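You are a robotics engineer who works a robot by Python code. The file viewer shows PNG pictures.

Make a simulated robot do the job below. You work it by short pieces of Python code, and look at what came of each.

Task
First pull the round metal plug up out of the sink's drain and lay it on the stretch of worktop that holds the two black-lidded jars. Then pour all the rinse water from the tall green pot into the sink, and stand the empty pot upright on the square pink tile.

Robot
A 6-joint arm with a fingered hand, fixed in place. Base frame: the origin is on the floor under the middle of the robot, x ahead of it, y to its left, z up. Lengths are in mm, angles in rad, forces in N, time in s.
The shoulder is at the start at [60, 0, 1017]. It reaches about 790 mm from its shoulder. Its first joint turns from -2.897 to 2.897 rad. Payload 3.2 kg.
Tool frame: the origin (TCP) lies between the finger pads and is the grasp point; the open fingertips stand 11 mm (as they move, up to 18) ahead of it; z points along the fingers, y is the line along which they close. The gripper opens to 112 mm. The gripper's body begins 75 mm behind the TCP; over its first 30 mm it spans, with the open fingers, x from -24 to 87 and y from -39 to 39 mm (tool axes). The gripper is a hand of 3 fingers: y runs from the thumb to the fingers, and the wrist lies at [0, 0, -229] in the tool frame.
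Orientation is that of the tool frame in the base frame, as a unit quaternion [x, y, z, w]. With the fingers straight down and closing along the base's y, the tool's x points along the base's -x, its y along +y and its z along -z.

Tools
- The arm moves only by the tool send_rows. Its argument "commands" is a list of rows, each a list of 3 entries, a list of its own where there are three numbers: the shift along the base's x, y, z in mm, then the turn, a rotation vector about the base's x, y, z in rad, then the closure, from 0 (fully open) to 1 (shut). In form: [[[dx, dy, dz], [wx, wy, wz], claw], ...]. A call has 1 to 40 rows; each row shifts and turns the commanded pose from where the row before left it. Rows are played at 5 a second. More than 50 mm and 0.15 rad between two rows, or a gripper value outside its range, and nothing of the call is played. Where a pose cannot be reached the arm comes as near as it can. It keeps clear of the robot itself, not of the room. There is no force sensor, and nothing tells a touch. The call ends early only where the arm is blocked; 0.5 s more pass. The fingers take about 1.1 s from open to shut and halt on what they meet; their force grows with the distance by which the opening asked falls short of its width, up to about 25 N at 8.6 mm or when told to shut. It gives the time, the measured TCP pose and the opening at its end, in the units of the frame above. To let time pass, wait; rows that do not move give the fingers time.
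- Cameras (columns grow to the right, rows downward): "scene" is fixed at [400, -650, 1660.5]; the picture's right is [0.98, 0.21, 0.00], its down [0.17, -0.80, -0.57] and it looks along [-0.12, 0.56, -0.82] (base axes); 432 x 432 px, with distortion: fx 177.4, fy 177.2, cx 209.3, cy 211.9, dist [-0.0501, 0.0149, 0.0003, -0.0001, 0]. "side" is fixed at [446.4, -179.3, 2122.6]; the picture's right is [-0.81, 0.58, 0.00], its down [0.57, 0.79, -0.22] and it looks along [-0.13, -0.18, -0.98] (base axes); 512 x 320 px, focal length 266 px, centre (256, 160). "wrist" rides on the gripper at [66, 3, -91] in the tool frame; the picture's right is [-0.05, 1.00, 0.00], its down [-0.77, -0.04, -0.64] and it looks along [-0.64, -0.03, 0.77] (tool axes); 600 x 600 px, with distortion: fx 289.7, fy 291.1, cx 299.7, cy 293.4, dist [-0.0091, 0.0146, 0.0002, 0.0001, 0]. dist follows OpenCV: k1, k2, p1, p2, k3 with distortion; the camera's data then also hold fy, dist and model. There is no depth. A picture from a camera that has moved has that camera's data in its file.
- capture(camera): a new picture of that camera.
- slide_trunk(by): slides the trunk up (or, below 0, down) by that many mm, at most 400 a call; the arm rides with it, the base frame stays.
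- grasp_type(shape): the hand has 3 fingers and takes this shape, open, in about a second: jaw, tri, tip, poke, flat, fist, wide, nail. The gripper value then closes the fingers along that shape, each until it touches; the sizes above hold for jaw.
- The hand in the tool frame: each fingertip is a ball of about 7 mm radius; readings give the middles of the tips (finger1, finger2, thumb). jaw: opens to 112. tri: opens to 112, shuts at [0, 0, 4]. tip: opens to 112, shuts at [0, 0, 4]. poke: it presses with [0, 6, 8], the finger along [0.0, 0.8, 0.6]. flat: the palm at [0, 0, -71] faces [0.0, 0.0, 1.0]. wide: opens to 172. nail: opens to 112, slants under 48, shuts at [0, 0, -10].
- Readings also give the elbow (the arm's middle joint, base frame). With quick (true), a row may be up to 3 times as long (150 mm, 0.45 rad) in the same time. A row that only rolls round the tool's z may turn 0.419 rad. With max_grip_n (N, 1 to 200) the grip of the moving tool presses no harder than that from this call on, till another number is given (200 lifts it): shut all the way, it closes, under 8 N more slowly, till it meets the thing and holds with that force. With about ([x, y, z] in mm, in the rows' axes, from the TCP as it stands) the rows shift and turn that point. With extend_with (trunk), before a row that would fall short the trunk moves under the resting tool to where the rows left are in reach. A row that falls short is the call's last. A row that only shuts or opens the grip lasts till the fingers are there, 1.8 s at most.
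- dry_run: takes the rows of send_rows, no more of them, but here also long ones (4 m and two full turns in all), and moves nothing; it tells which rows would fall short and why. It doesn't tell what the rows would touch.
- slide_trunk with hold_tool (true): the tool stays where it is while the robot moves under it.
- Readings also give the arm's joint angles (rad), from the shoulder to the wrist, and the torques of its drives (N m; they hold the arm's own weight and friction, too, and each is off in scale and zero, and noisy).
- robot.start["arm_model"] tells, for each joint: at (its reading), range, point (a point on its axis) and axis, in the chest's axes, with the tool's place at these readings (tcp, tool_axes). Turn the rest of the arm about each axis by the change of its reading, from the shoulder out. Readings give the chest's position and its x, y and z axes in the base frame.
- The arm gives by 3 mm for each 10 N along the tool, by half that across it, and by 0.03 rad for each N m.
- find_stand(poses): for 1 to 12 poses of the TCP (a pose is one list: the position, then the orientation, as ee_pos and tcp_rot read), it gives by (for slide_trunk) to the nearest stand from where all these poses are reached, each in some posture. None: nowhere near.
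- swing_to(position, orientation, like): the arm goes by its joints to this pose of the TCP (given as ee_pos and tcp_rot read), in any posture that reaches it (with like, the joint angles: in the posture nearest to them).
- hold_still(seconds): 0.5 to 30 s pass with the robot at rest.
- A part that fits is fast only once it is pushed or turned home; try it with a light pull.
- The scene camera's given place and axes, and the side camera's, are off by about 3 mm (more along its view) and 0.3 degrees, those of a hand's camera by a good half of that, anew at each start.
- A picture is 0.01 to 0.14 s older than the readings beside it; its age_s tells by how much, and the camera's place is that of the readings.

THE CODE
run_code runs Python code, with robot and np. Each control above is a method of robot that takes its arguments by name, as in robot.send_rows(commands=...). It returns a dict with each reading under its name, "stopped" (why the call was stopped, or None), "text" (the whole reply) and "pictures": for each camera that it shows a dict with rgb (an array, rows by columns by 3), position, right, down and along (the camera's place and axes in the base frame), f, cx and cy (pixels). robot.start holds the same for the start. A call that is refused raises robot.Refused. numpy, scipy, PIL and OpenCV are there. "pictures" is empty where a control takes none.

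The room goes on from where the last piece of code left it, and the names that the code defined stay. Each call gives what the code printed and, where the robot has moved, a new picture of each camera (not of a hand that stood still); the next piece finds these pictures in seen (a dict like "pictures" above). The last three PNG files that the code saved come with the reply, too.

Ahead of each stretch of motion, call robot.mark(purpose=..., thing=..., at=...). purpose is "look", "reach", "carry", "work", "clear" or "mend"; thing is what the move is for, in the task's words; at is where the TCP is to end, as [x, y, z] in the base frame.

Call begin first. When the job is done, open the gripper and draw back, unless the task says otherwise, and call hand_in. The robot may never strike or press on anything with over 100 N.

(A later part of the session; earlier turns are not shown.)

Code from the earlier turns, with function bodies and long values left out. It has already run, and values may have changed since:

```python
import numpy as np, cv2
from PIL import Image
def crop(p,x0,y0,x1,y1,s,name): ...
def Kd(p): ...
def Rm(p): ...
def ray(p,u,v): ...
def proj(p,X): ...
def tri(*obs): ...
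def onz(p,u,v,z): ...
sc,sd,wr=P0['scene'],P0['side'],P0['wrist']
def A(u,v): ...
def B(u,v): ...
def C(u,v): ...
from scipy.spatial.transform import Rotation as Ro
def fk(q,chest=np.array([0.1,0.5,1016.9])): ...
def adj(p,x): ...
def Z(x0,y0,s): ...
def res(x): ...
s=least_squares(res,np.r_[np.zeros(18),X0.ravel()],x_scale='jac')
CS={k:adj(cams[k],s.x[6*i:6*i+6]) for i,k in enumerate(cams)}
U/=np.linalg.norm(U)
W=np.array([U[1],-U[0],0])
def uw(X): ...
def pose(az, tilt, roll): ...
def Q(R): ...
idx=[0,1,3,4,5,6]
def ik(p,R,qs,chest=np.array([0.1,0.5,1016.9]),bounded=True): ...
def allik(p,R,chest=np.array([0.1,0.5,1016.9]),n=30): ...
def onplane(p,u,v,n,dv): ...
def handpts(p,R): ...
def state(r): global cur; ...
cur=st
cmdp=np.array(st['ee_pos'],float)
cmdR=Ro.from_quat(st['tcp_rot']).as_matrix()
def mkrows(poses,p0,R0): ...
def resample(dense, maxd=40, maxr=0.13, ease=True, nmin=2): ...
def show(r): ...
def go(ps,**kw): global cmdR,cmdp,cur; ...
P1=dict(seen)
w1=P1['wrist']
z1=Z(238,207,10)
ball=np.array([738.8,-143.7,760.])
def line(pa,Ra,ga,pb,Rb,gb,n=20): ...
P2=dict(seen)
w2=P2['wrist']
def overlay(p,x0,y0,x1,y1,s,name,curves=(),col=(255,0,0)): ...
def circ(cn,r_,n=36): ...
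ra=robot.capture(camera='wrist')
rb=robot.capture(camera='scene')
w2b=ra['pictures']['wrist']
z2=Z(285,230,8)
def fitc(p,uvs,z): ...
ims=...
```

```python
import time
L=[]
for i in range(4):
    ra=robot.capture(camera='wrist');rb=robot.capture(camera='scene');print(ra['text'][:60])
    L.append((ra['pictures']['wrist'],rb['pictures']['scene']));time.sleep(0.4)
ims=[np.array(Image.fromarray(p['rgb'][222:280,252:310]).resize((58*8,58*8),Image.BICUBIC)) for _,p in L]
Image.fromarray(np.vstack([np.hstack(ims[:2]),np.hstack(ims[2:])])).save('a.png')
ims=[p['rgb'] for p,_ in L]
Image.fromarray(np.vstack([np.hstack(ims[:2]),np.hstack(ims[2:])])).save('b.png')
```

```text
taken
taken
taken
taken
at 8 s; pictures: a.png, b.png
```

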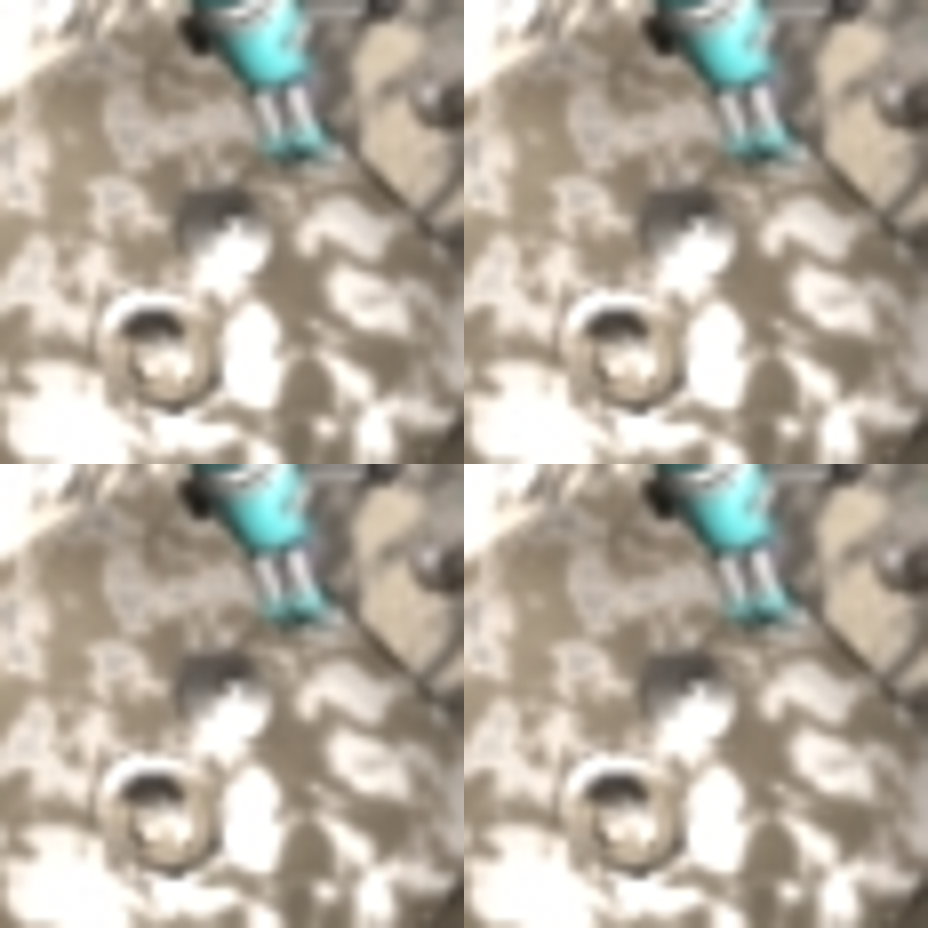

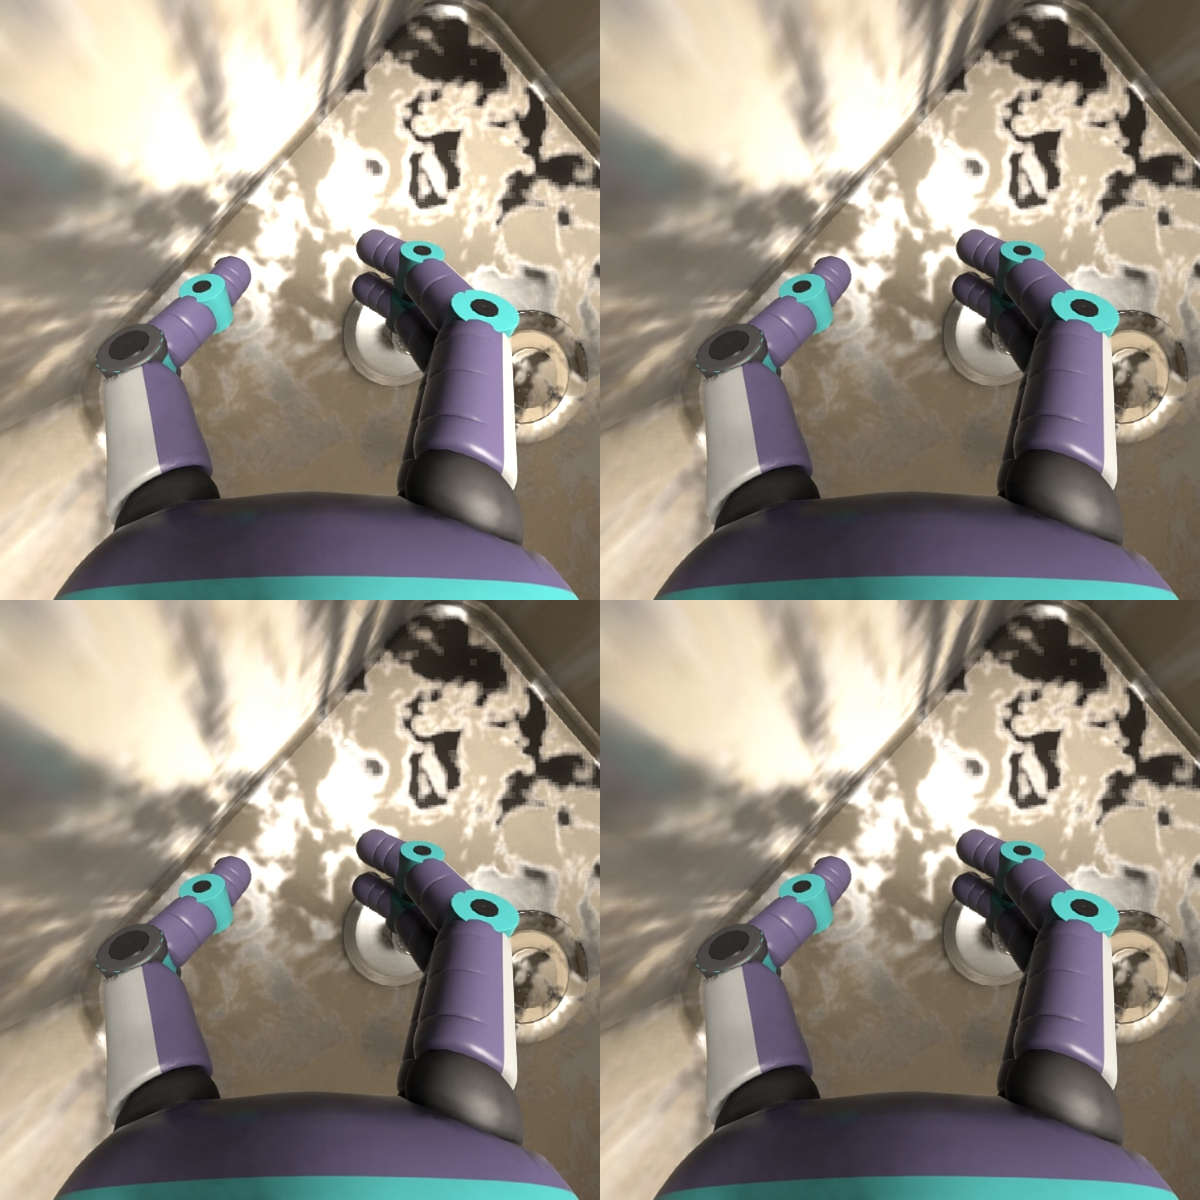

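```python
w2c=L[-1][0]
crop(w2c,330,265,450,400,8,'a.png')
```

```text
at 8 s; pictures: a.png
```

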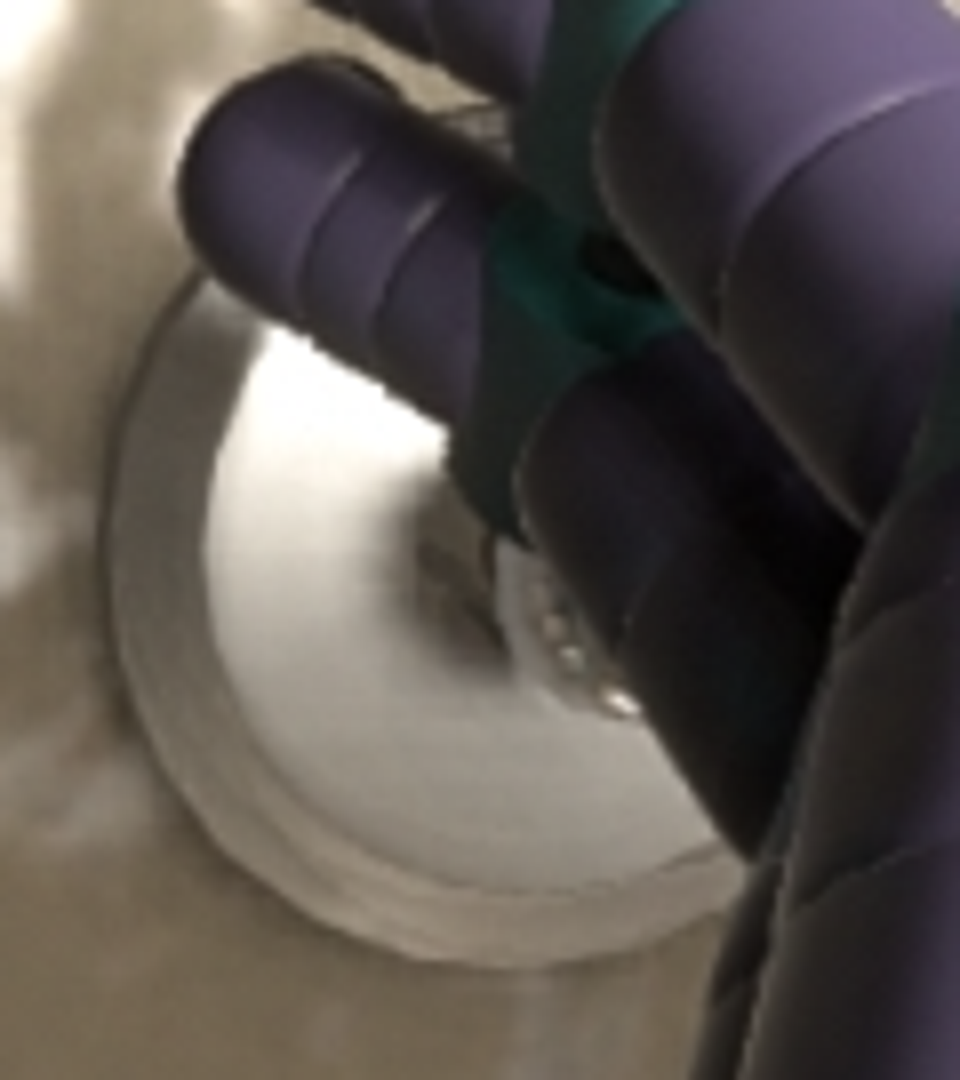

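```python
z3=Z(330,265,8)
for z in (740,745,750):
    print(z,fitc(w2c,[z3(*uv) for uv in [(490,102),(198,275),(125,410),(103,540),(135,700),(225,862),(380,948),(520,968),(715,912)]],z),onz(w2c,*z3(635,585),z+16))
print(tri((w2c,*z3(635,585)),(adj(rb['pictures']['scene'],s.x[:6]),252+236/8-.5,222+236/8-.5)))
ball=np.array([690.5,-206,761.]);print(uw(ball));az=np.arctan2(ball[1]-0.5,ball[0]-60.2)
for t in (28,29,30,31,32,34):
    R=pose(az,np.radians(t),np.radians(-14));p=ball-3*R[:,2]
    q,e=ik(p,R,cur['joint angles']);P=fk(q)[2]
    seg=np.linspace(P[4],P[5],50);d=[np.hypot(seg@W-w_,seg[:,2]-z_).min().round(1) for w_,z_ in((460,905),(435,911))]
    print(t,q,round(e,2),uw(P[5]),d)
```

```text
740 (array([ 689.9, -207.6]), np.float64(69.1), np.float64(0.24)) [ 689.3 -208.2  756. ]
745 (array([ 690.9, -205.3]), np.float64(67.1), np.float64(0.21)) [ 690.5 -205.6  761. ]
750 (array([ 692., -203.]), np.float64(65.1), np.float64(0.23)) [ 691.7 -203.1  766. ]
(array([ 693.3, -211.8,  754.1]), [5.2, 5.2])
[343.5 633.4 761. ]
28 [ 0.32  1.43  0.    0.49 -0.22  0.85  1.1 ] 0.0 [294.3 536.4 965.7] [np.float64(85.3), np.float64(89.3)]
29 [ 0.32  1.4   0.    0.58 -0.2   0.77  1.13] 0.0 [292.6 533.2 963.7] [np.float64(84.5), np.float64(89.9)]
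30 [ 0.32  1.37  0.    0.64 -0.18  0.7   1.15] 0.0 [291.1 530.1 961.7] [np.float64(82.9), np.float64(89.3)]
31 [ 0.32  1.35  0.    0.7  -0.17  0.64  1.16] 0.0 [289.5 527.  959.7] [np.float64(80.8), np.float64(88.1)]
32 [ 0.32  1.33  0.    0.74 -0.15  0.59  1.18] 0.0 [287.9 523.9 957.6] [np.float64(78.3), np.float64(86.4)]
34 [ 0.32  1.3   0.    0.83 -0.12  0.48  1.2 ] 0.0 [284.8 517.8 953.2] [np.float64(72.6), np.float64(82.1)]
at 8 s; pictures: none, as the robot has not moved
```

```python
ball=np.array([690.7,-205.5,761.])
Rk=pose(az,np.radians(30),np.radians(-14));dk=np.array([np.cos(az),np.sin(az),0])
pk=ball-3*Rk[:,2];ppre=pk+[0,0,28]-8*dk
robot.mark(purpose='reach',thing='round metal plug',at=[float(v) for v in pk])
r=go(resample(line(cmdp,cmdR,.64,ppre,Rk,.64),22,.1))
w3=robot.capture(camera='wrist')['pictures']['wrist']
overlay(w3,220,220,380,380,7,'a.png',[circ([690.9,-205.3,745],33.5),circ(ball,10,12)])
```

```text
{'stopped': None, 'time': 9.3, 'ee_pos': [681.0, -203.1, 790.0], 'tcp_rot': [0.966, -0.036, 0.247, 0.071], 'finger_gap': 41.0, 'fingertips': [[9.2, 26.5, 4.0], [-10.1, 27.1, 4.4], [1.0, -28.0, 3.3]], 'joint angles': [0.316, 1.251, 0.0, 0.791, -0.173, 0.672, 1.157], 'joint torques': [0.21, -18.98, -0.05, -5.84, -0.03, -0.33, 0.0], 'chest position': [0.1, 0.5, 1016.9]}
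err [-0.67 -0.56 -1.6 ] [ 0.12  0.2  -0.12]
at 9 s; pictures: scene, wrist, side, a.png
```

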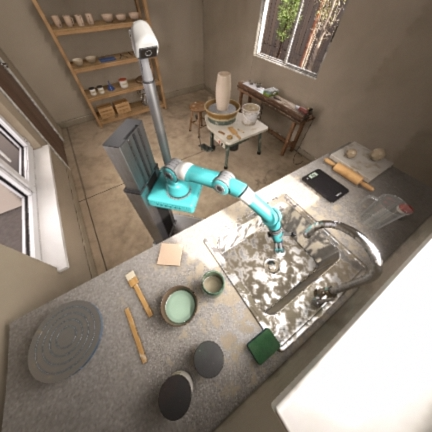

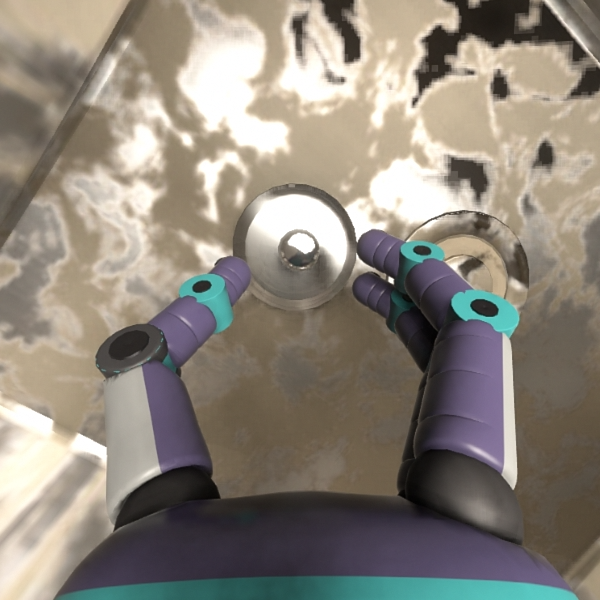

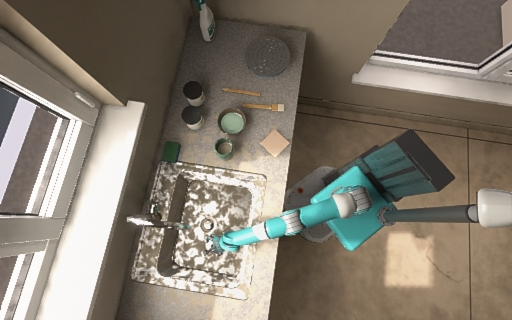

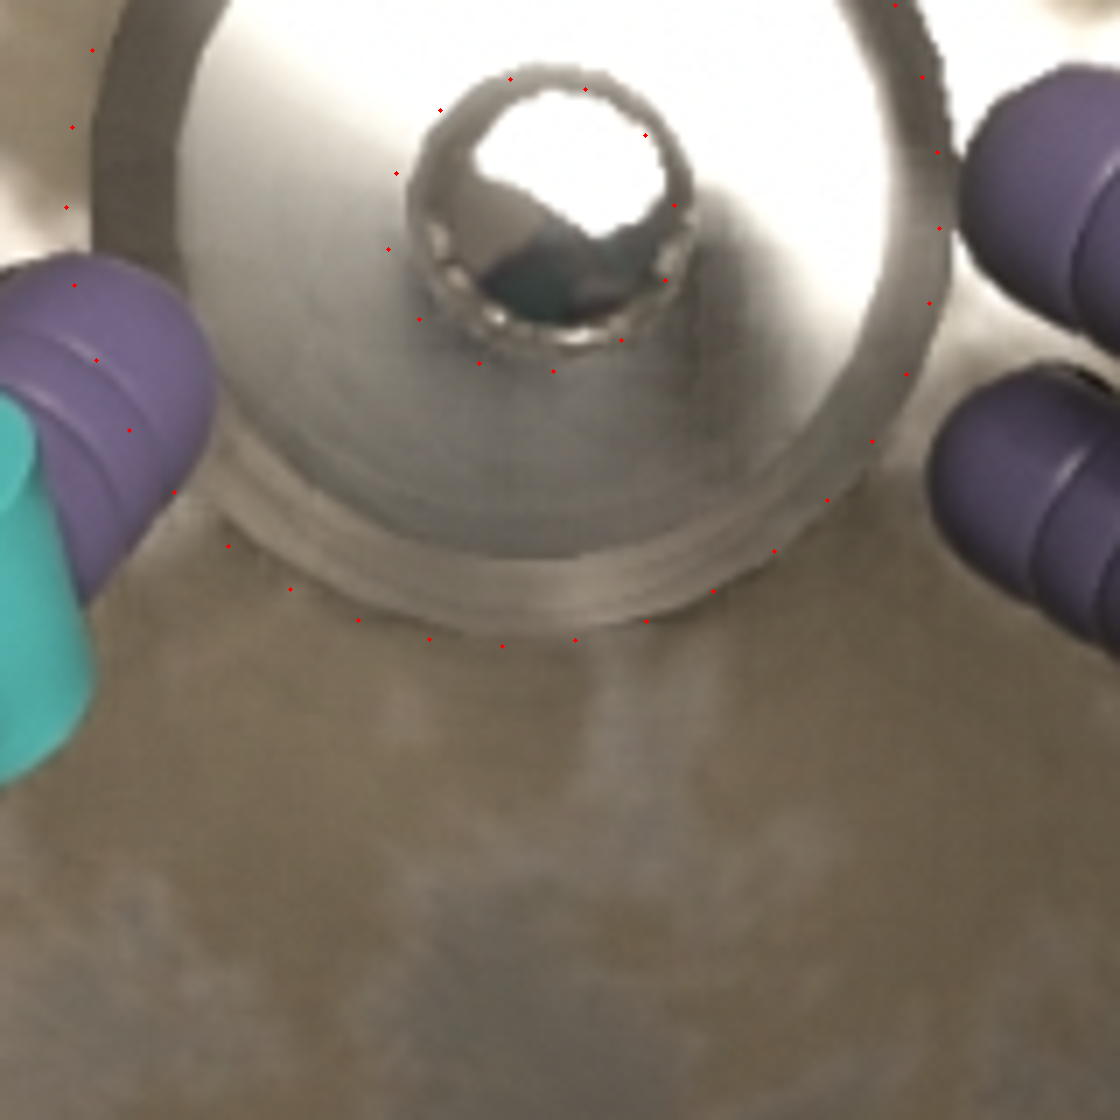

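```python
z4=Z(220,220,7)
print('ball',tri((w3,*z4(551,208)),(w2c,*z3(637,583))))
for z in (736,740,745,750):
    print(z,fitc(w3,[z4(*uv) for uv in [(92,180),(125,10),(920,10),(950,200),(540,638),(330,585),(760,565)]]+[(293,183.5)],z),onz(w3,*z4(551,208),z+16),np.linalg.norm(onz(w3,*z4(406,208),z+16)-onz(w3,*z4(696,208),z+16)))
def Rof(r): return Ro.from_quat(r['tcp_rot']).as_matrix()
tips=np.array(cur['ee_pos'])+np.array(cur['fingertips'])@Rof(cur).T
print(tips)
def sph(p,cn,r_,n=24):
    d=cn-p['position'];d/=np.linalg.norm(d);e1=np.cross(d,[1,0.1,0]);e1/=np.linalg.norm(e1);e2=np.cross(d,e1);t=np.linspace(0,2*np.pi,n,endpoint=False)
    return cn+r_*(np.outer(np.cos(t),e1)+np.outer(np.sin(t),e2))
overlay(w3,200,175,420,325,5,'a.png',[sph(w3,t,7) for t in tips])
crop(w3,400,200,540,320,7,'b.png')
```

```text
ball (array([ 691. , -206.8,  759.6]), [0.8, 0.8])
736 (array([ 691. , -207.5]), np.float64(70.4), np.float64(0.29)) [ 691.4 -207.8  752. ] 21.34127456362436
740 (array([ 691.2, -207.2]), np.float64(68.7), np.float64(0.27)) [ 691.6 -207.4  756. ] 20.831946620515353
745 (array([ 691.4, -206.8]), np.float64(66.6), np.float64(0.26)) [ 691.8 -207.   761. ] 20.025983121934374
750 (array([ 691.6, -206.5]), np.float64(64.5), np.float64(0.25)) [ 692.  -206.6  766. ] 19.318902660347963
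[[ 688.17 -230.2   794.13]
 [ 671.4  -230.19  784.55]
 [ 686.36 -176.    784.28]]
at 9 s; pictures: a.png, b.png
```

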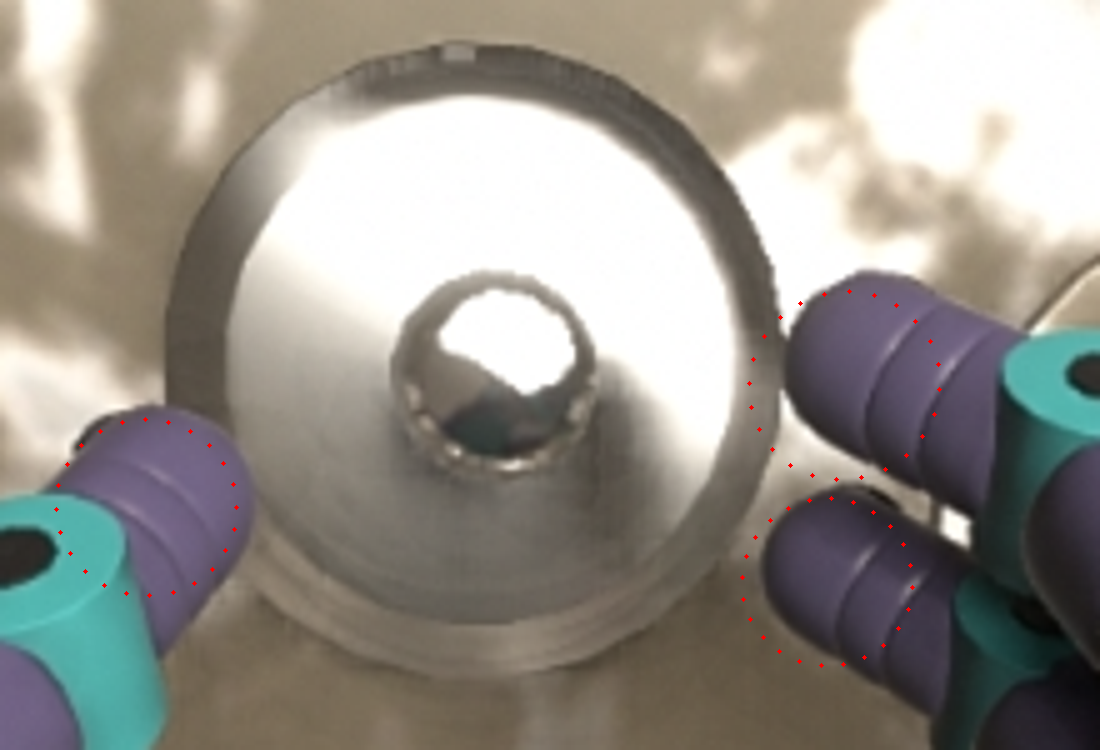

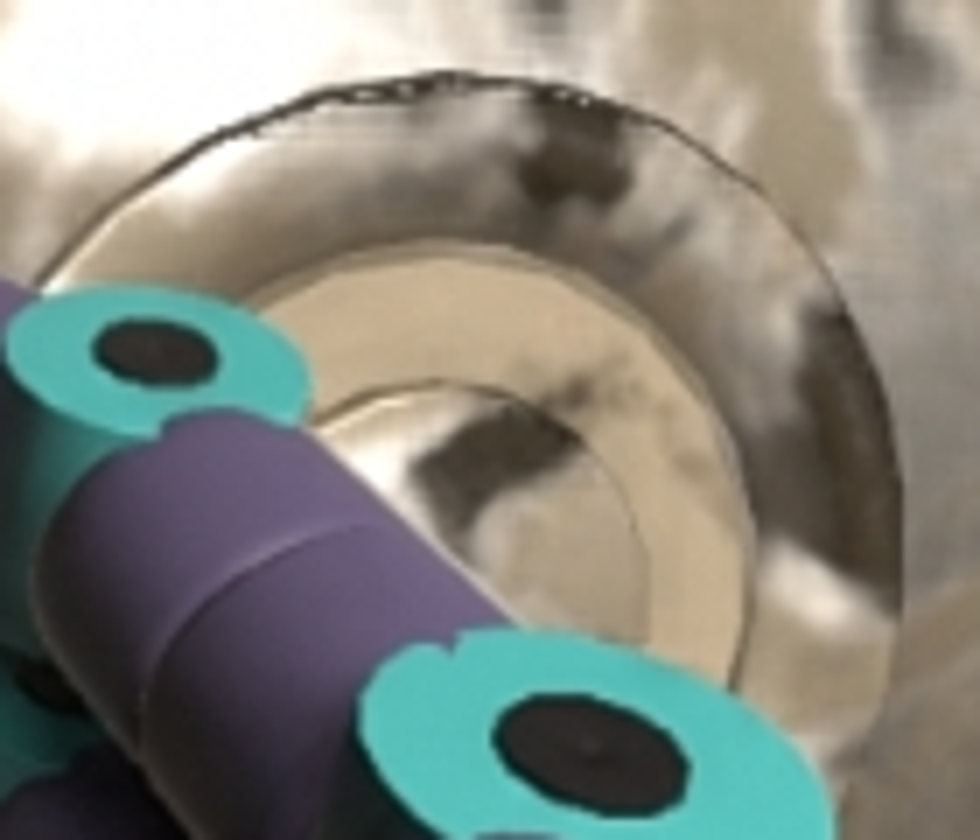

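```python
ball=np.array([690.8,-205.2,760.3])
pk=ball-3*Rk[:,2]-1.5*Rk[:,1]+[0.6,0.5,1.2]
robot.mark(purpose='reach',thing='round metal plug',at=[float(v) for v in pk])
r=go(resample(line(cmdp,cmdR,.64,pk,Rk,.68),9,.1))
w4=robot.capture(camera='wrist')['pictures']['wrist']
crop(w4,200,175,420,375,5,'a.png')
print(Rof(cur).T@(ball-np.array(cur['ee_pos'])))
```

```text
{'stopped': None, 'time': 10.7, 'ee_pos': [689.6, -201.4, 762.6], 'tcp_rot': [0.966, -0.035, 0.247, 0.071], 'finger_gap': 36.2, 'fingertips': [[9.9, 25.5, 5.3], [-10.1, 24.7, 5.2], [0.1, -26.3, 3.3]], 'joint angles': [0.309, 1.375, 0.0, 0.628, -0.19, 0.716, 1.154], 'joint torques': [0.18, -19.44, 0.02, -5.76, 0.09, -0.37, -0.01], 'chest position': [0.2, 0.5, 1016.9]}
err [-0.53  1.35 -1.32] [ 0.09  0.21 -0.01]
[0.07 3.35 3.15]
at 11 s; pictures: scene, wrist, side, a.png
```

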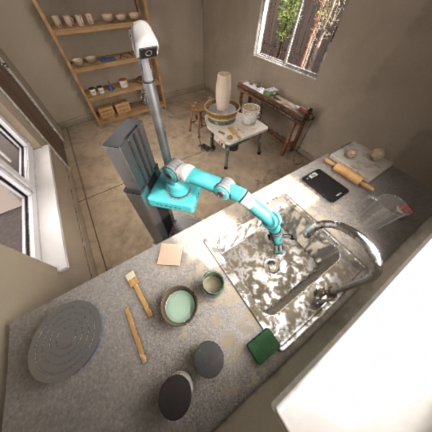

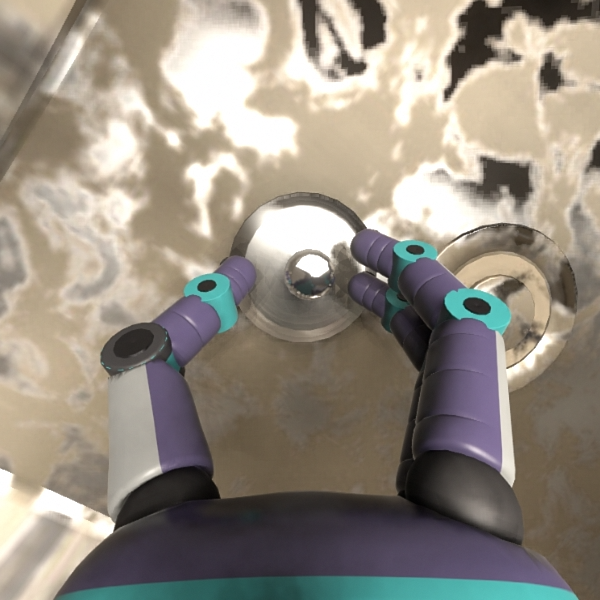

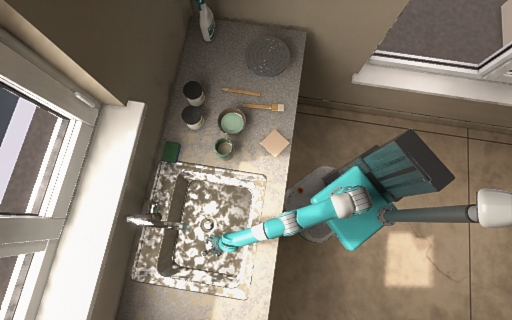

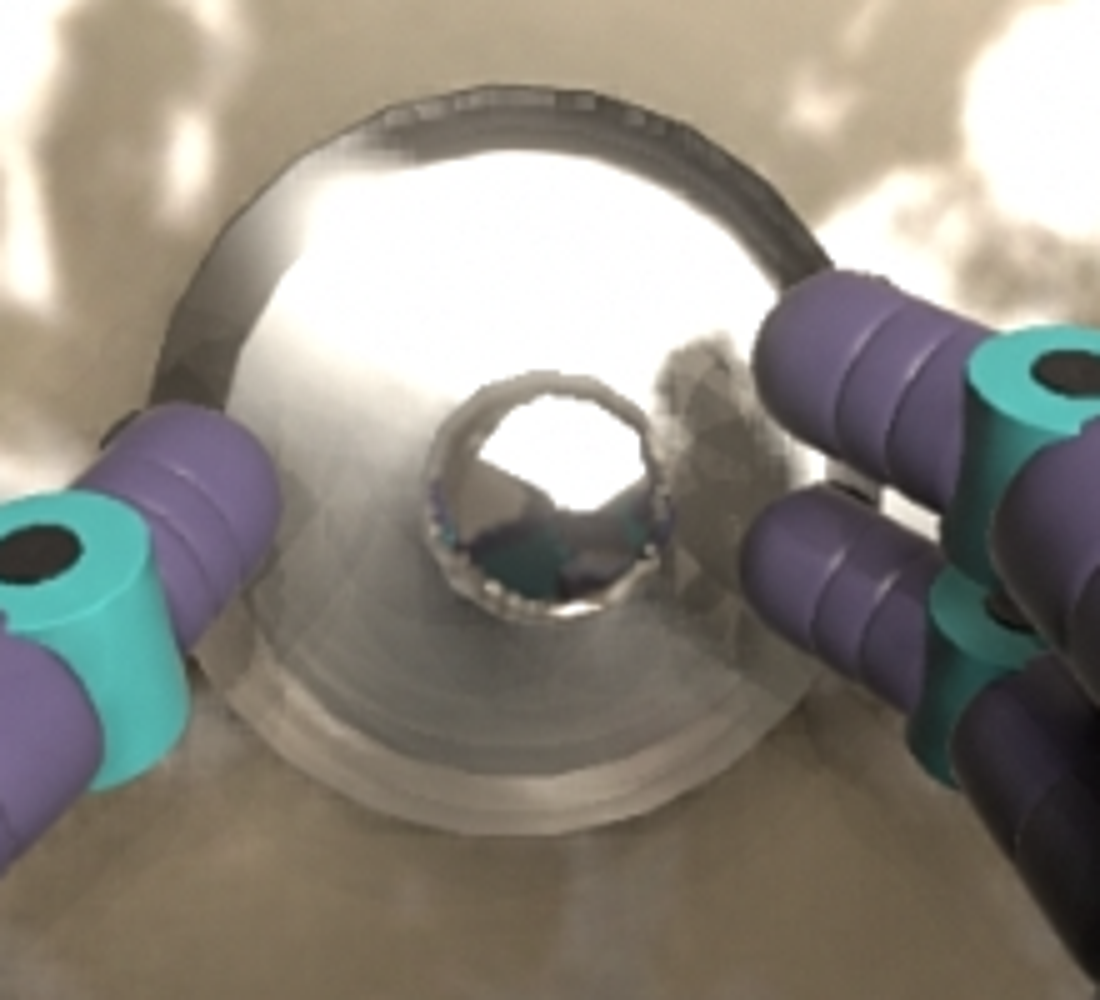

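```python
z5=Z(200,175,5)
print('ball',tri((w4,*z5(547,497)),(w2c,*z3(637,583))),tri((w4,*z5(547,497)),(w3,*z4(551,208)),(w2c,*z3(637,583))))
for z in (736,740,745,750):
    print(z,fitc(w4,[z5(*uv) for uv in [(520,85),(300,155),(160,365),(250,730),(520,835),(790,705),(825,255),(700,128)]],z),
     fitc(w3,[z5(*uv) for uv in [(470,42),(245,145),(165,355),(300,625),(480,680),(690,595),(778,320),(690,130)]],z),
     fitc(w1,[z1(*uv) for uv in [(190,500),(812,505),(505,188),(503,820)]],z))
```

```text
ball (array([ 690.2, -207.2,  758.2]), [0.2, 0.2]) (array([ 690.8, -207. ,  759.3]), [0.3, 0.9, 0.7])
736 (array([ 689.9, -207.8]), np.float64(71.3), np.float64(0.24)) (array([ 691. , -207.7]), np.float64(70.9), np.float64(0.28)) (array([ 739.8, -143.2]), np.float64(69.3), np.float64(0.16))
740 (array([ 690.4, -207.4]), np.float64(69.2), np.float64(0.23)) (array([ 691.2, -207.4]), np.float64(69.2), np.float64(0.27)) (array([ 739.2, -143.3]), np.float64(68.4), np.float64(0.17))
745 (array([ 690.9, -206.9]), np.float64(66.6), np.float64(0.21)) (array([ 691.4, -207. ]), np.float64(67.0), np.float64(0.26)) (array([ 738.5, -143.6]), np.float64(67.3), np.float64(0.19))
750 (array([ 691.5, -206.5]), np.float64(64.0), np.float64(0.2)) (array([ 691.5, -206.6]), np.float64(64.9), np.float64(0.25)) (array([ 737.7, -143.8]), np.float64(66.2), np.float64(0.19))
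at 11 s; pictures: none, as the robot has not moved
```

```python
robot.mark(purpose='reach',thing='round metal plug',at=[float(v) for v in cmdp+[-0.3,-1.2,-1.4]])
p_=cmdp+[-0.3,-1.2,-1.4]
r=go([(p_,cmdR,.74),(p_,cmdR,1.0)],max_grip_n=12)
w5=robot.capture(camera='wrist')['pictures']['wrist']
crop(w5,200,175,420,375,5,'a.png')
```

```text
{'stopped': None, 'time': 12.2, 'ee_pos': [690.3, -202.7, 762.4], 'tcp_rot': [0.966, -0.036, 0.247, 0.07], 'finger_gap': 13.6, 'fingertips': [[10.4, 12.8, 5.0], [-10.2, 13.4, 4.0], [0.0, -14.7, 3.3]], 'joint angles': [0.312, 1.384, 0.0, 0.614, -0.19, 0.724, 1.148], 'joint torques': [-0.11, -17.98, -0.01, -6.26, 0.02, -0.22, -0.04], 'chest position': [0.2, 0.5, 1016.9]}
err [ 0.47  1.25 -0.12] [ 0.23  0.19 -0.09]
at 12 s; pictures: scene, wrist, side, a.png
```

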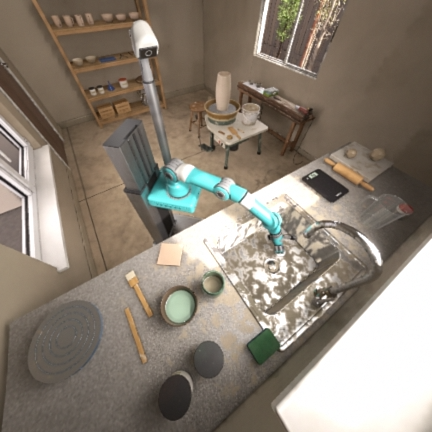

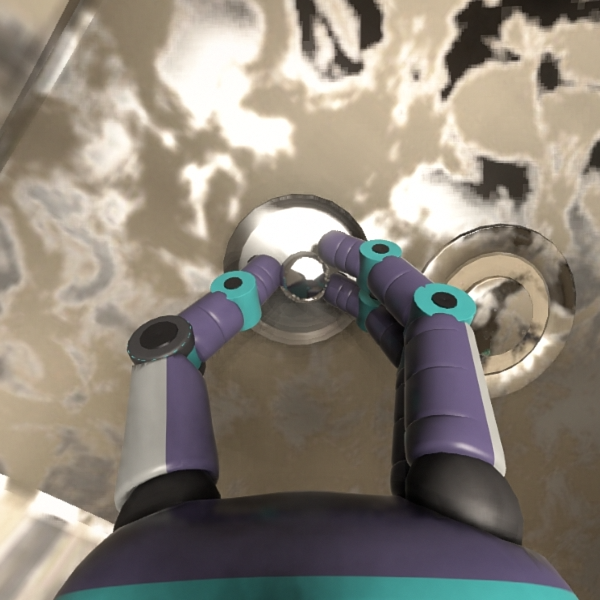

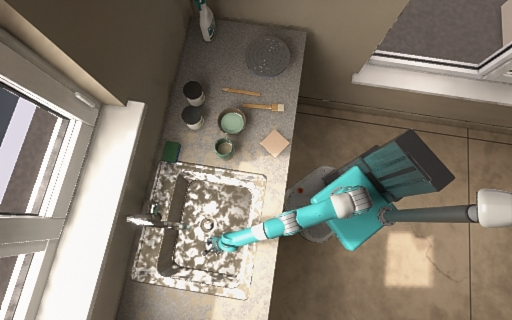

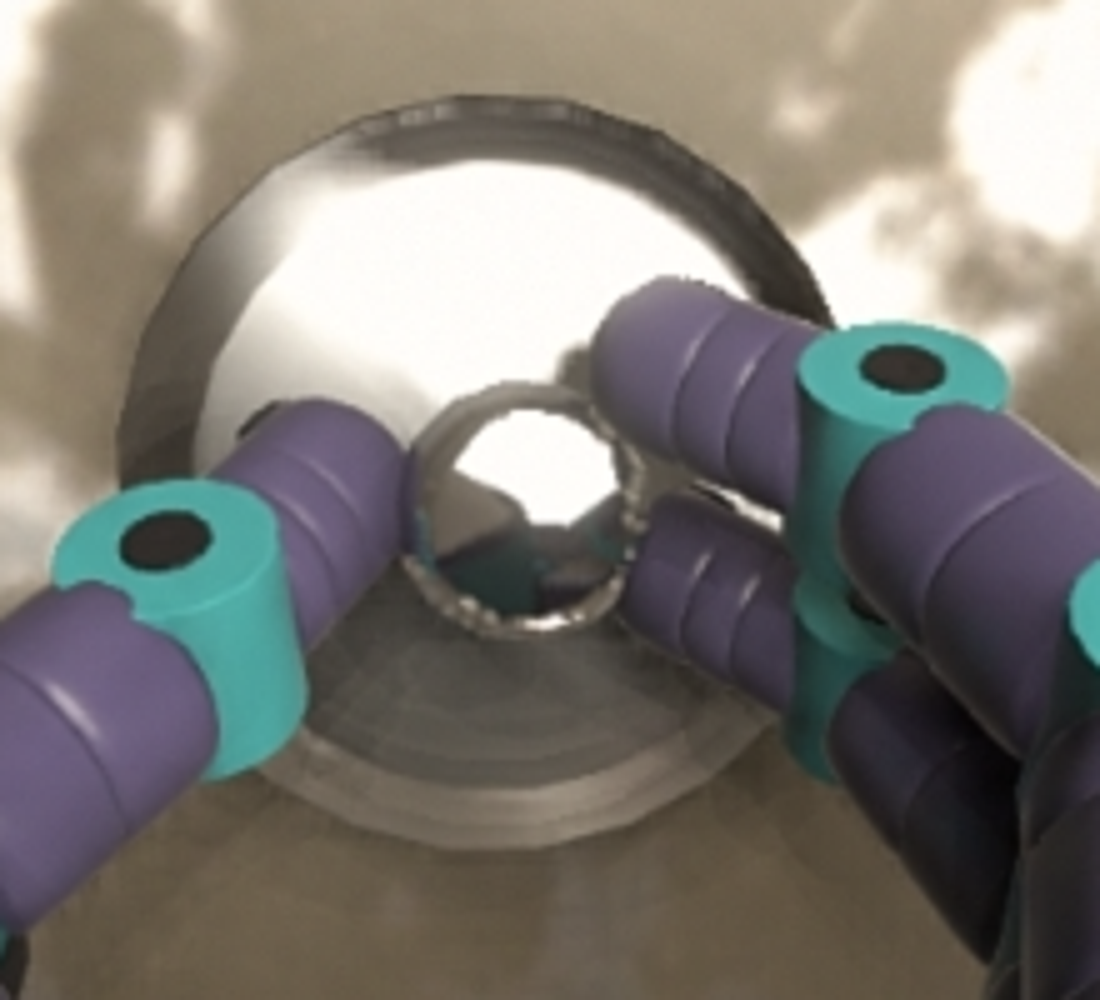

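```python
def XYZ(u,w,z): return U*u+W*w+np.array([0,0,z])
def ortho(p,z,u0=-480,u1=100,w0=300,w1_=940,s_=1.6):
    us=np.arange(u0,u1,1/s_);ws=np.arange(w0,w1_,1/s_)
    uu,ww=np.meshgrid(us,ws);X=uu.reshape(-1,1)*U+ww.reshape(-1,1)*W+[0,0,z]
    uv=proj(p,X).reshape(*uu.shape,2).astype(np.float32)
    im=cv2.remap(p['rgb'],uv[...,0],uv[...,1],cv2.INTER_CUBIC)
    for u in range(-500,600,100):
        x=int((u-u0)*s_);cv2.line(im,(x,0),(x,im.shape[0]),(255,0,0),1);cv2.putText(im,str(u),(x+2,14),0,.5,(0,0,255),1)
    for w in range(300,1000,100):
        y=int((w-w0)*s_);cv2.line(im,(0,y),(im.shape[1],y),(255,0,0),1);cv2.putText(im,str(w),(2,y+14),0,.5,(0,0,255),1)
    return im
Image.fromarray(ortho(CS['sc'],908)).save('a.png');Image.fromarray(ortho(CS['sd'],908)).save('b.png');Image.fromarray(ortho(CS['wr'],908)).save('c.png')
```

```text
at 12 s; pictures: a.png, b.png, c.png
```

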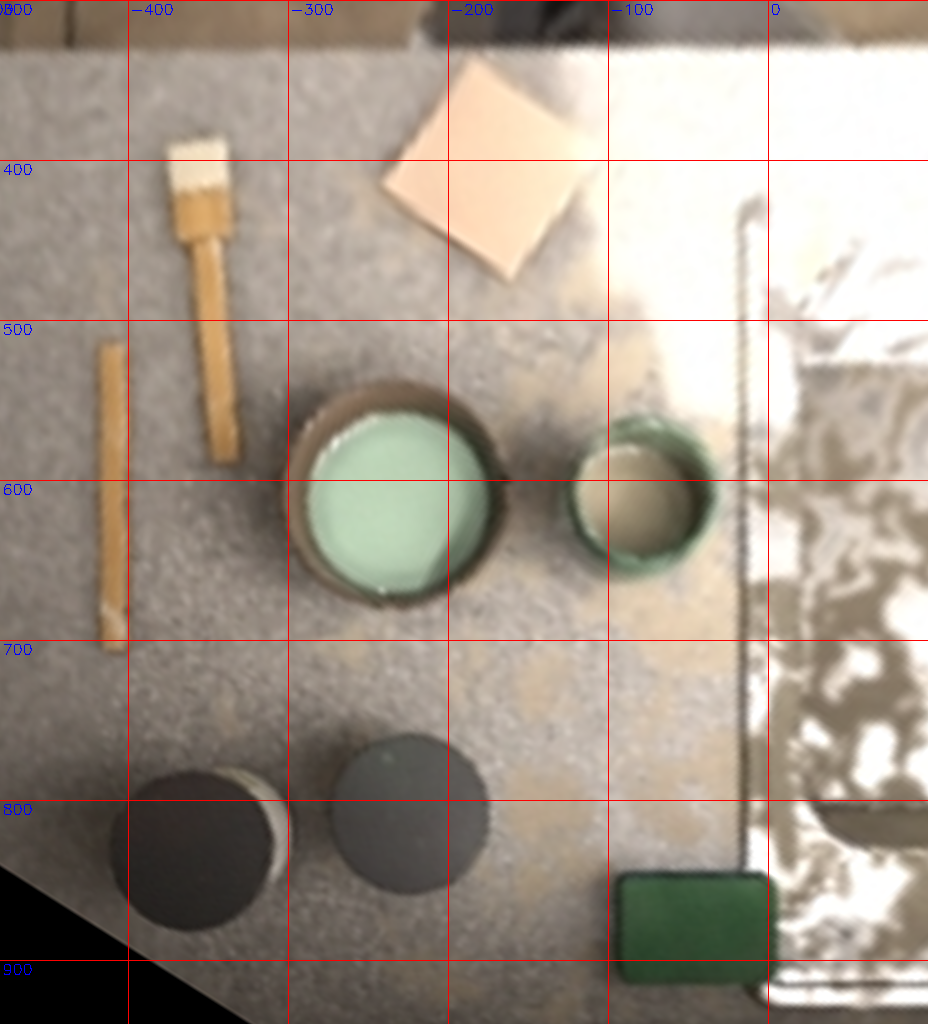

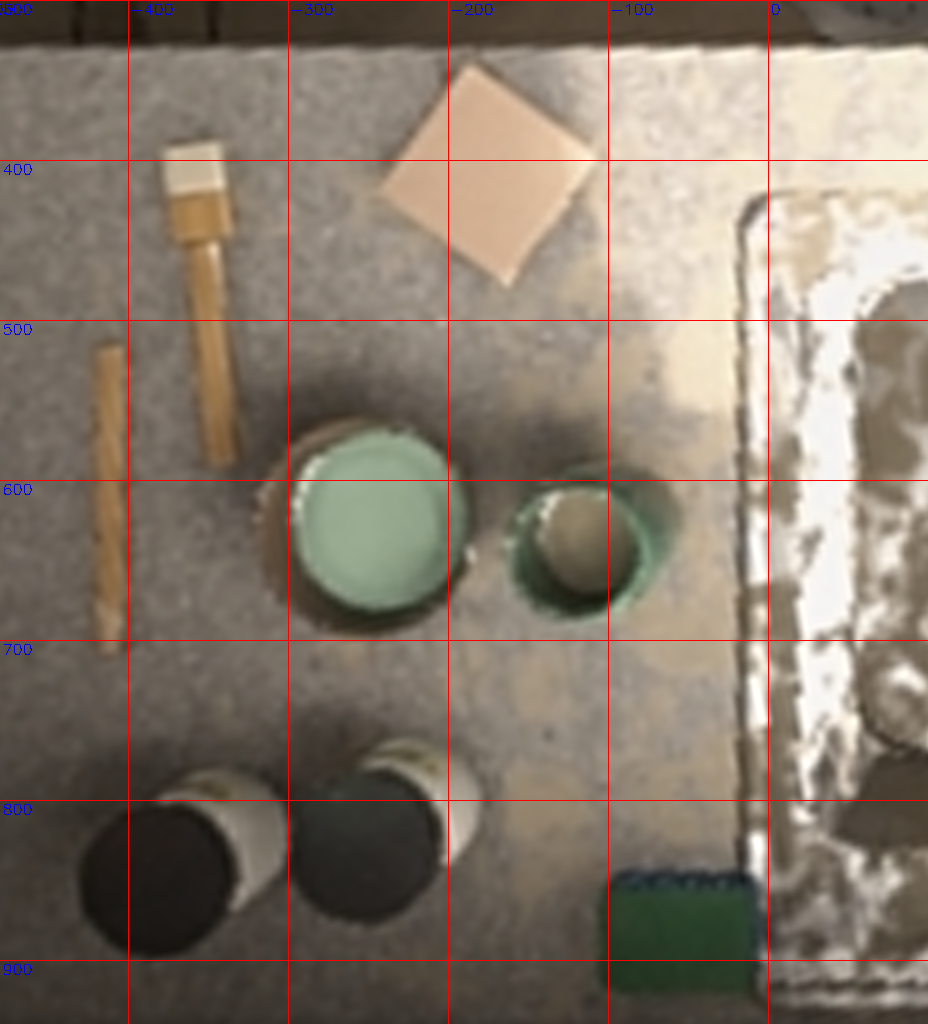

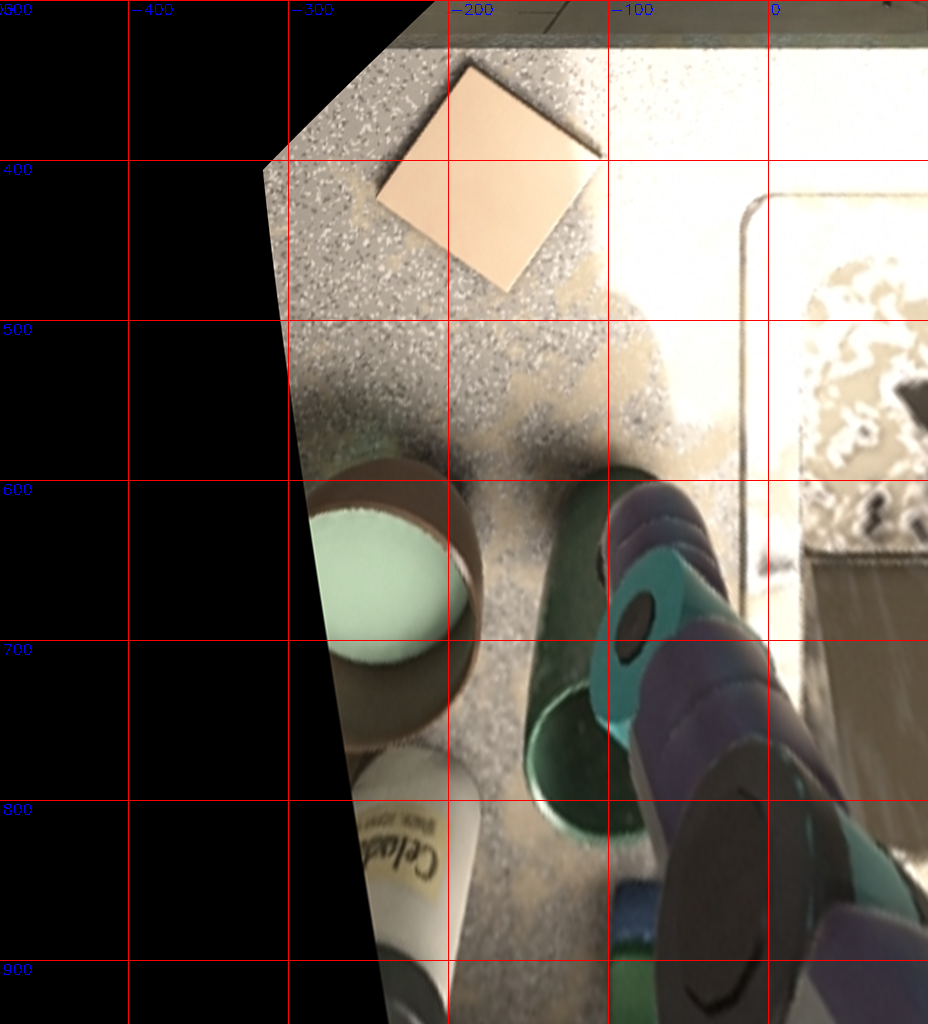

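```python
zgrasp=cur['ee_pos'][2]
p_=cmdp+[0,0,55]
robot.mark(purpose='work',thing='round metal plug',at=[float(v) for v in p_])
r=go([(cmdp+[0,0,dz],cmdR,1.0) for dz in (4,12,26,43,55)])
w6=robot.capture(camera='wrist')['pictures']['wrist']
crop(w6,200,175,420,375,5,'a.png')
```

```text
{'stopped': None, 'time': 13.6, 'ee_pos': [690.1, -203.6, 816.1], 'tcp_rot': [0.966, -0.036, 0.248, 0.071], 'finger_gap': 13.7, 'fingertips': [[10.4, 10.0, 4.4], [-10.2, 13.4, 4.0], [-0.2, -14.0, 2.1]], 'joint angles': [0.312, 1.26, 0.0, 0.668, -0.213, 0.805, 1.126], 'joint torques': [0.3, -18.34, -0.02, -6.71, 0.0, -0.26, -0.09], 'chest position': [0.2, 0.5, 1016.9]}
err [ 0.27  0.35 -1.42] [ 0.11  0.09 -0.11]
at 14 s; pictures: scene, wrist, side, a.png
```

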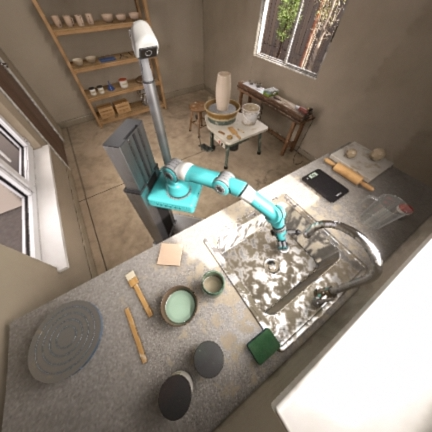

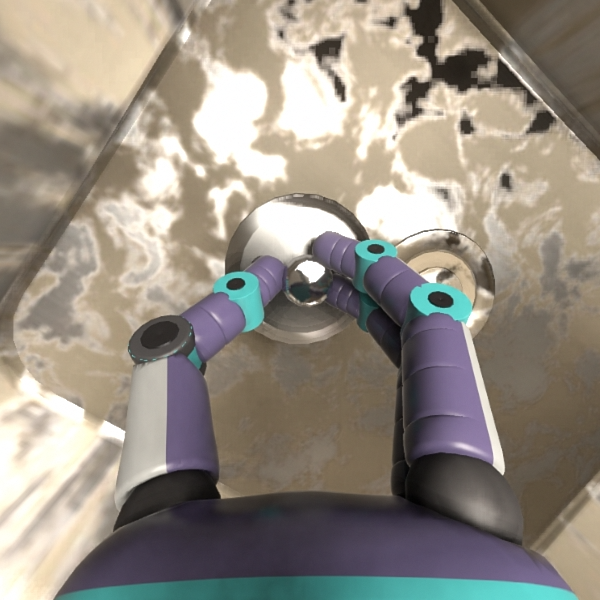

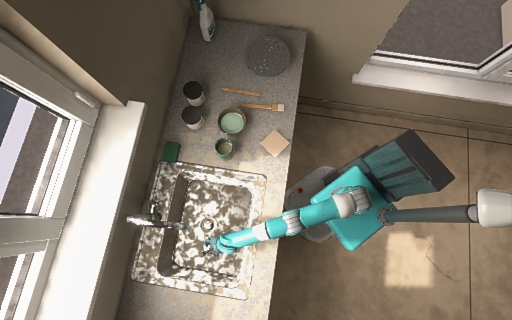

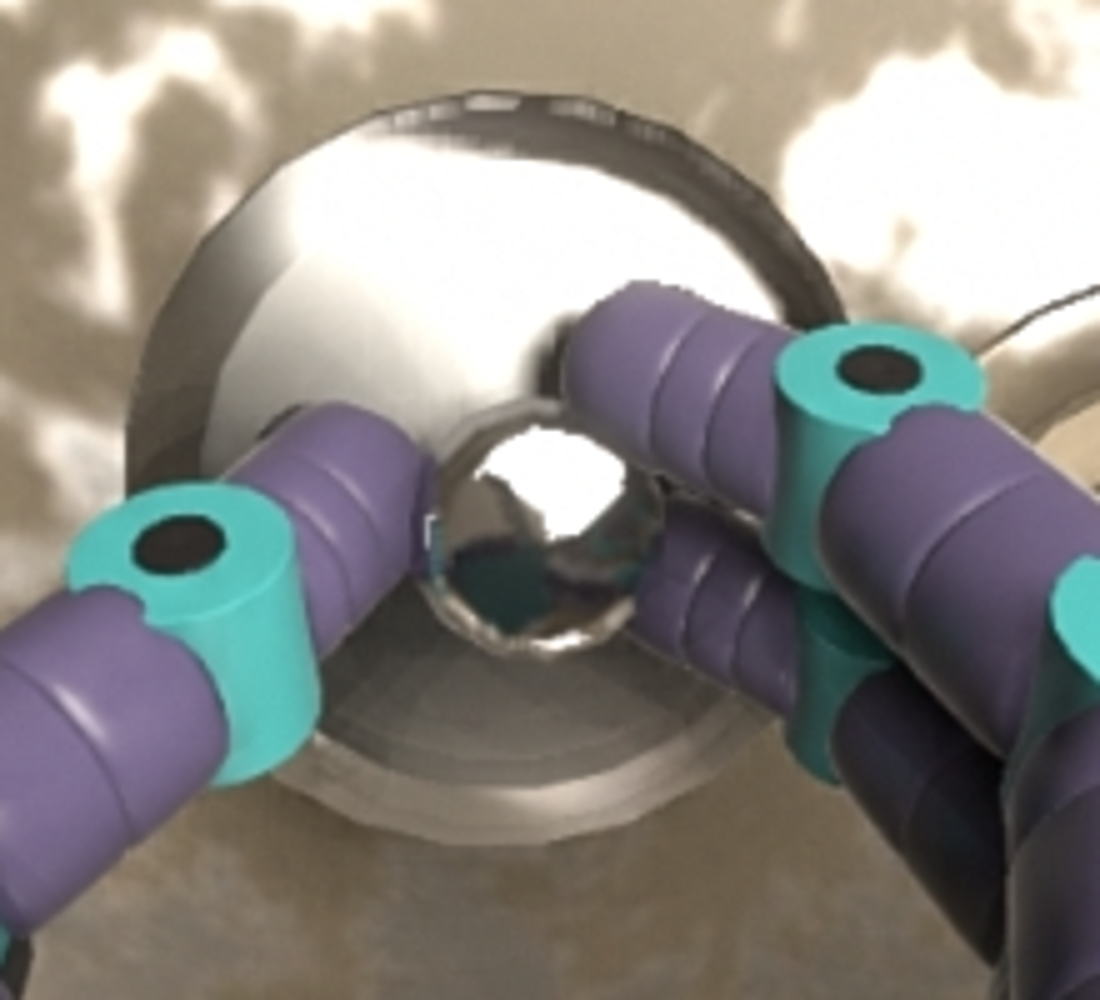

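```python
from scipy.interpolate import BSpline
def bez(P,t):
    P=[np.array(p,float) for p in P]
    while len(P)>1: P=[a_*(1-t)+b_*t for a_,b_ in zip(P[:-1],P[1:])]
    return P[0]
def Rz(a_): return Ro.from_rotvec([0,0,a_]).as_matrix()
def track(ps,q=None,every=1):
    q=np.array(cur['joint angles']) if q is None else q;ch=np.array(cur['chest position']);mx=0
    for i,(p,R,g) in enumerate(ps):
        qn,e=ik(p,R,q,ch);d=np.abs(qn-q).max();q=qn
        if i%every==0 or i==len(ps)-1 or e>.5:print(i,uw(p),q[idx],'dq',round(d,2),'e',round(e,1),'wrist',uw(p-229*R[:,2]))
    return q
azW=np.arctan2(W[1],W[0]);dyaw=azW-az
phov=XYZ(-85,497,962)
ctrl=[cmdp,cmdp+[0,0,130],XYZ(220,520,1010),XYZ(-60,490,1010),phov]
dense=[(bez(ctrl,t),Rz(dyaw*t)@cmdR,1.0) for t in np.linspace(0,1,101)]
ps=resample(dense,36,.1);track(ps)
print(robot.dry_run(commands=mkrows(ps,cmdp,cmdR))['text'])
```

```text
0 [344.1 631.1 829.2] [ 0.31  1.23  0.69 -0.22  0.81  1.14] dq 0.03 e 0.0 wrist [ 293.3  528.5 1027.6]
1 [340.3 628.1 853.9] [ 0.31  1.16  0.74 -0.25  0.84  1.17] dq 0.07 e 0.0 wrist [ 292.   524.3 1052.2]
2 [328.7 619.8 884.2] [ 0.31  1.04  0.87 -0.27  0.83  1.21] dq 0.12 e 0.0 wrist [ 283.9  514.4 1082.5]
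3 [310.5 608.3 909.8] [ 0.33  0.92  1.02 -0.28  0.8   1.25] dq 0.15 e 0.0 wrist [ 269.1  501.5 1108.1]
4 [287.6 595.4 930.6] [ 0.35  0.8   1.16 -0.27  0.76  1.27] dq 0.15 e 0.0 wrist [ 249.3  487.5 1128.9]
5 [261.5 582.4 947.2] [ 0.38  0.7   1.29 -0.26  0.73  1.28] dq 0.13 e 0.0 wrist [ 226.3  473.5 1145.5]
6 [233.3 569.9 960.3] [ 0.43  0.61  1.41 -0.25  0.7   1.27] dq 0.12 e 0.0 wrist [ 200.9  460.  1158.6]
7 [203.6 558.  970.6] [ 0.47  0.52  1.51 -0.22  0.67  1.24] dq 0.1 e 0.0 wrist [ 174.   447.4 1168.9]
8 [173.  547.  978.6] [ 0.53  0.45  1.6  -0.19  0.65  1.19] dq 0.09 e 0.0 wrist [ 146.   435.7 1177. ]
9 [141.5 536.8 984.7] [ 0.59  0.39  1.68 -0.14  0.64  1.13] dq 0.07 e 0.0 wrist [ 117.2  424.9 1183. ]
10 [109.6 527.6 988.9] [ 0.67  0.34  1.74 -0.09  0.63  1.05] dq 0.08 e 0.0 wrist [  87.9  415.2 1187.2]
11 [ 77.1 519.3 991.4] [ 0.75  0.3   1.78 -0.04  0.62  0.95] dq 0.09 e 0.0 wrist [  58.1  406.4 1189.7]
12 [ 44.4 512.  992.2] [0.83 0.28 1.82 0.02 0.62 0.85] dq 0.1 e 0.0 wrist [  28.1  398.6 1190.5]
13 [ 11.4 505.7 991.1] [0.91 0.27 1.84 0.08 0.62 0.75] dq 0.1 e 0.0 wrist [  -2.   392.  1189.4]
14 [-21.5 500.6 987.7] [1.   0.27 1.85 0.13 0.62 0.65] dq 0.1 e 0.0 wrist [ -31.8  386.5 1186. ]
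15 [-54.1 497.1 980.7] [1.08 0.29 1.85 0.19 0.62 0.56] dq 0.09 e 0.0 wrist [ -60.5  382.7 1179. ]
16 [-77.  496.2 970.4] [1.13 0.32 1.84 0.22 0.59 0.52] dq 0.05 e 0.0 wrist [ -79.5  381.7 1168.7]
17 [-85. 497. 962.] [1.15 0.34 1.85 0.24 0.56 0.52] dq 0.03 e 0.0 wrist [ -85.   382.5 1160.3]
every row is in reach
fingertips at the last pose, as now bent (base frame): [[294.0, -427.0, 964.0], [277.0, -420.0, 955.0], [299.0, -401.0, 957.0]]
at 14 s; pictures: scene, wrist, side
```

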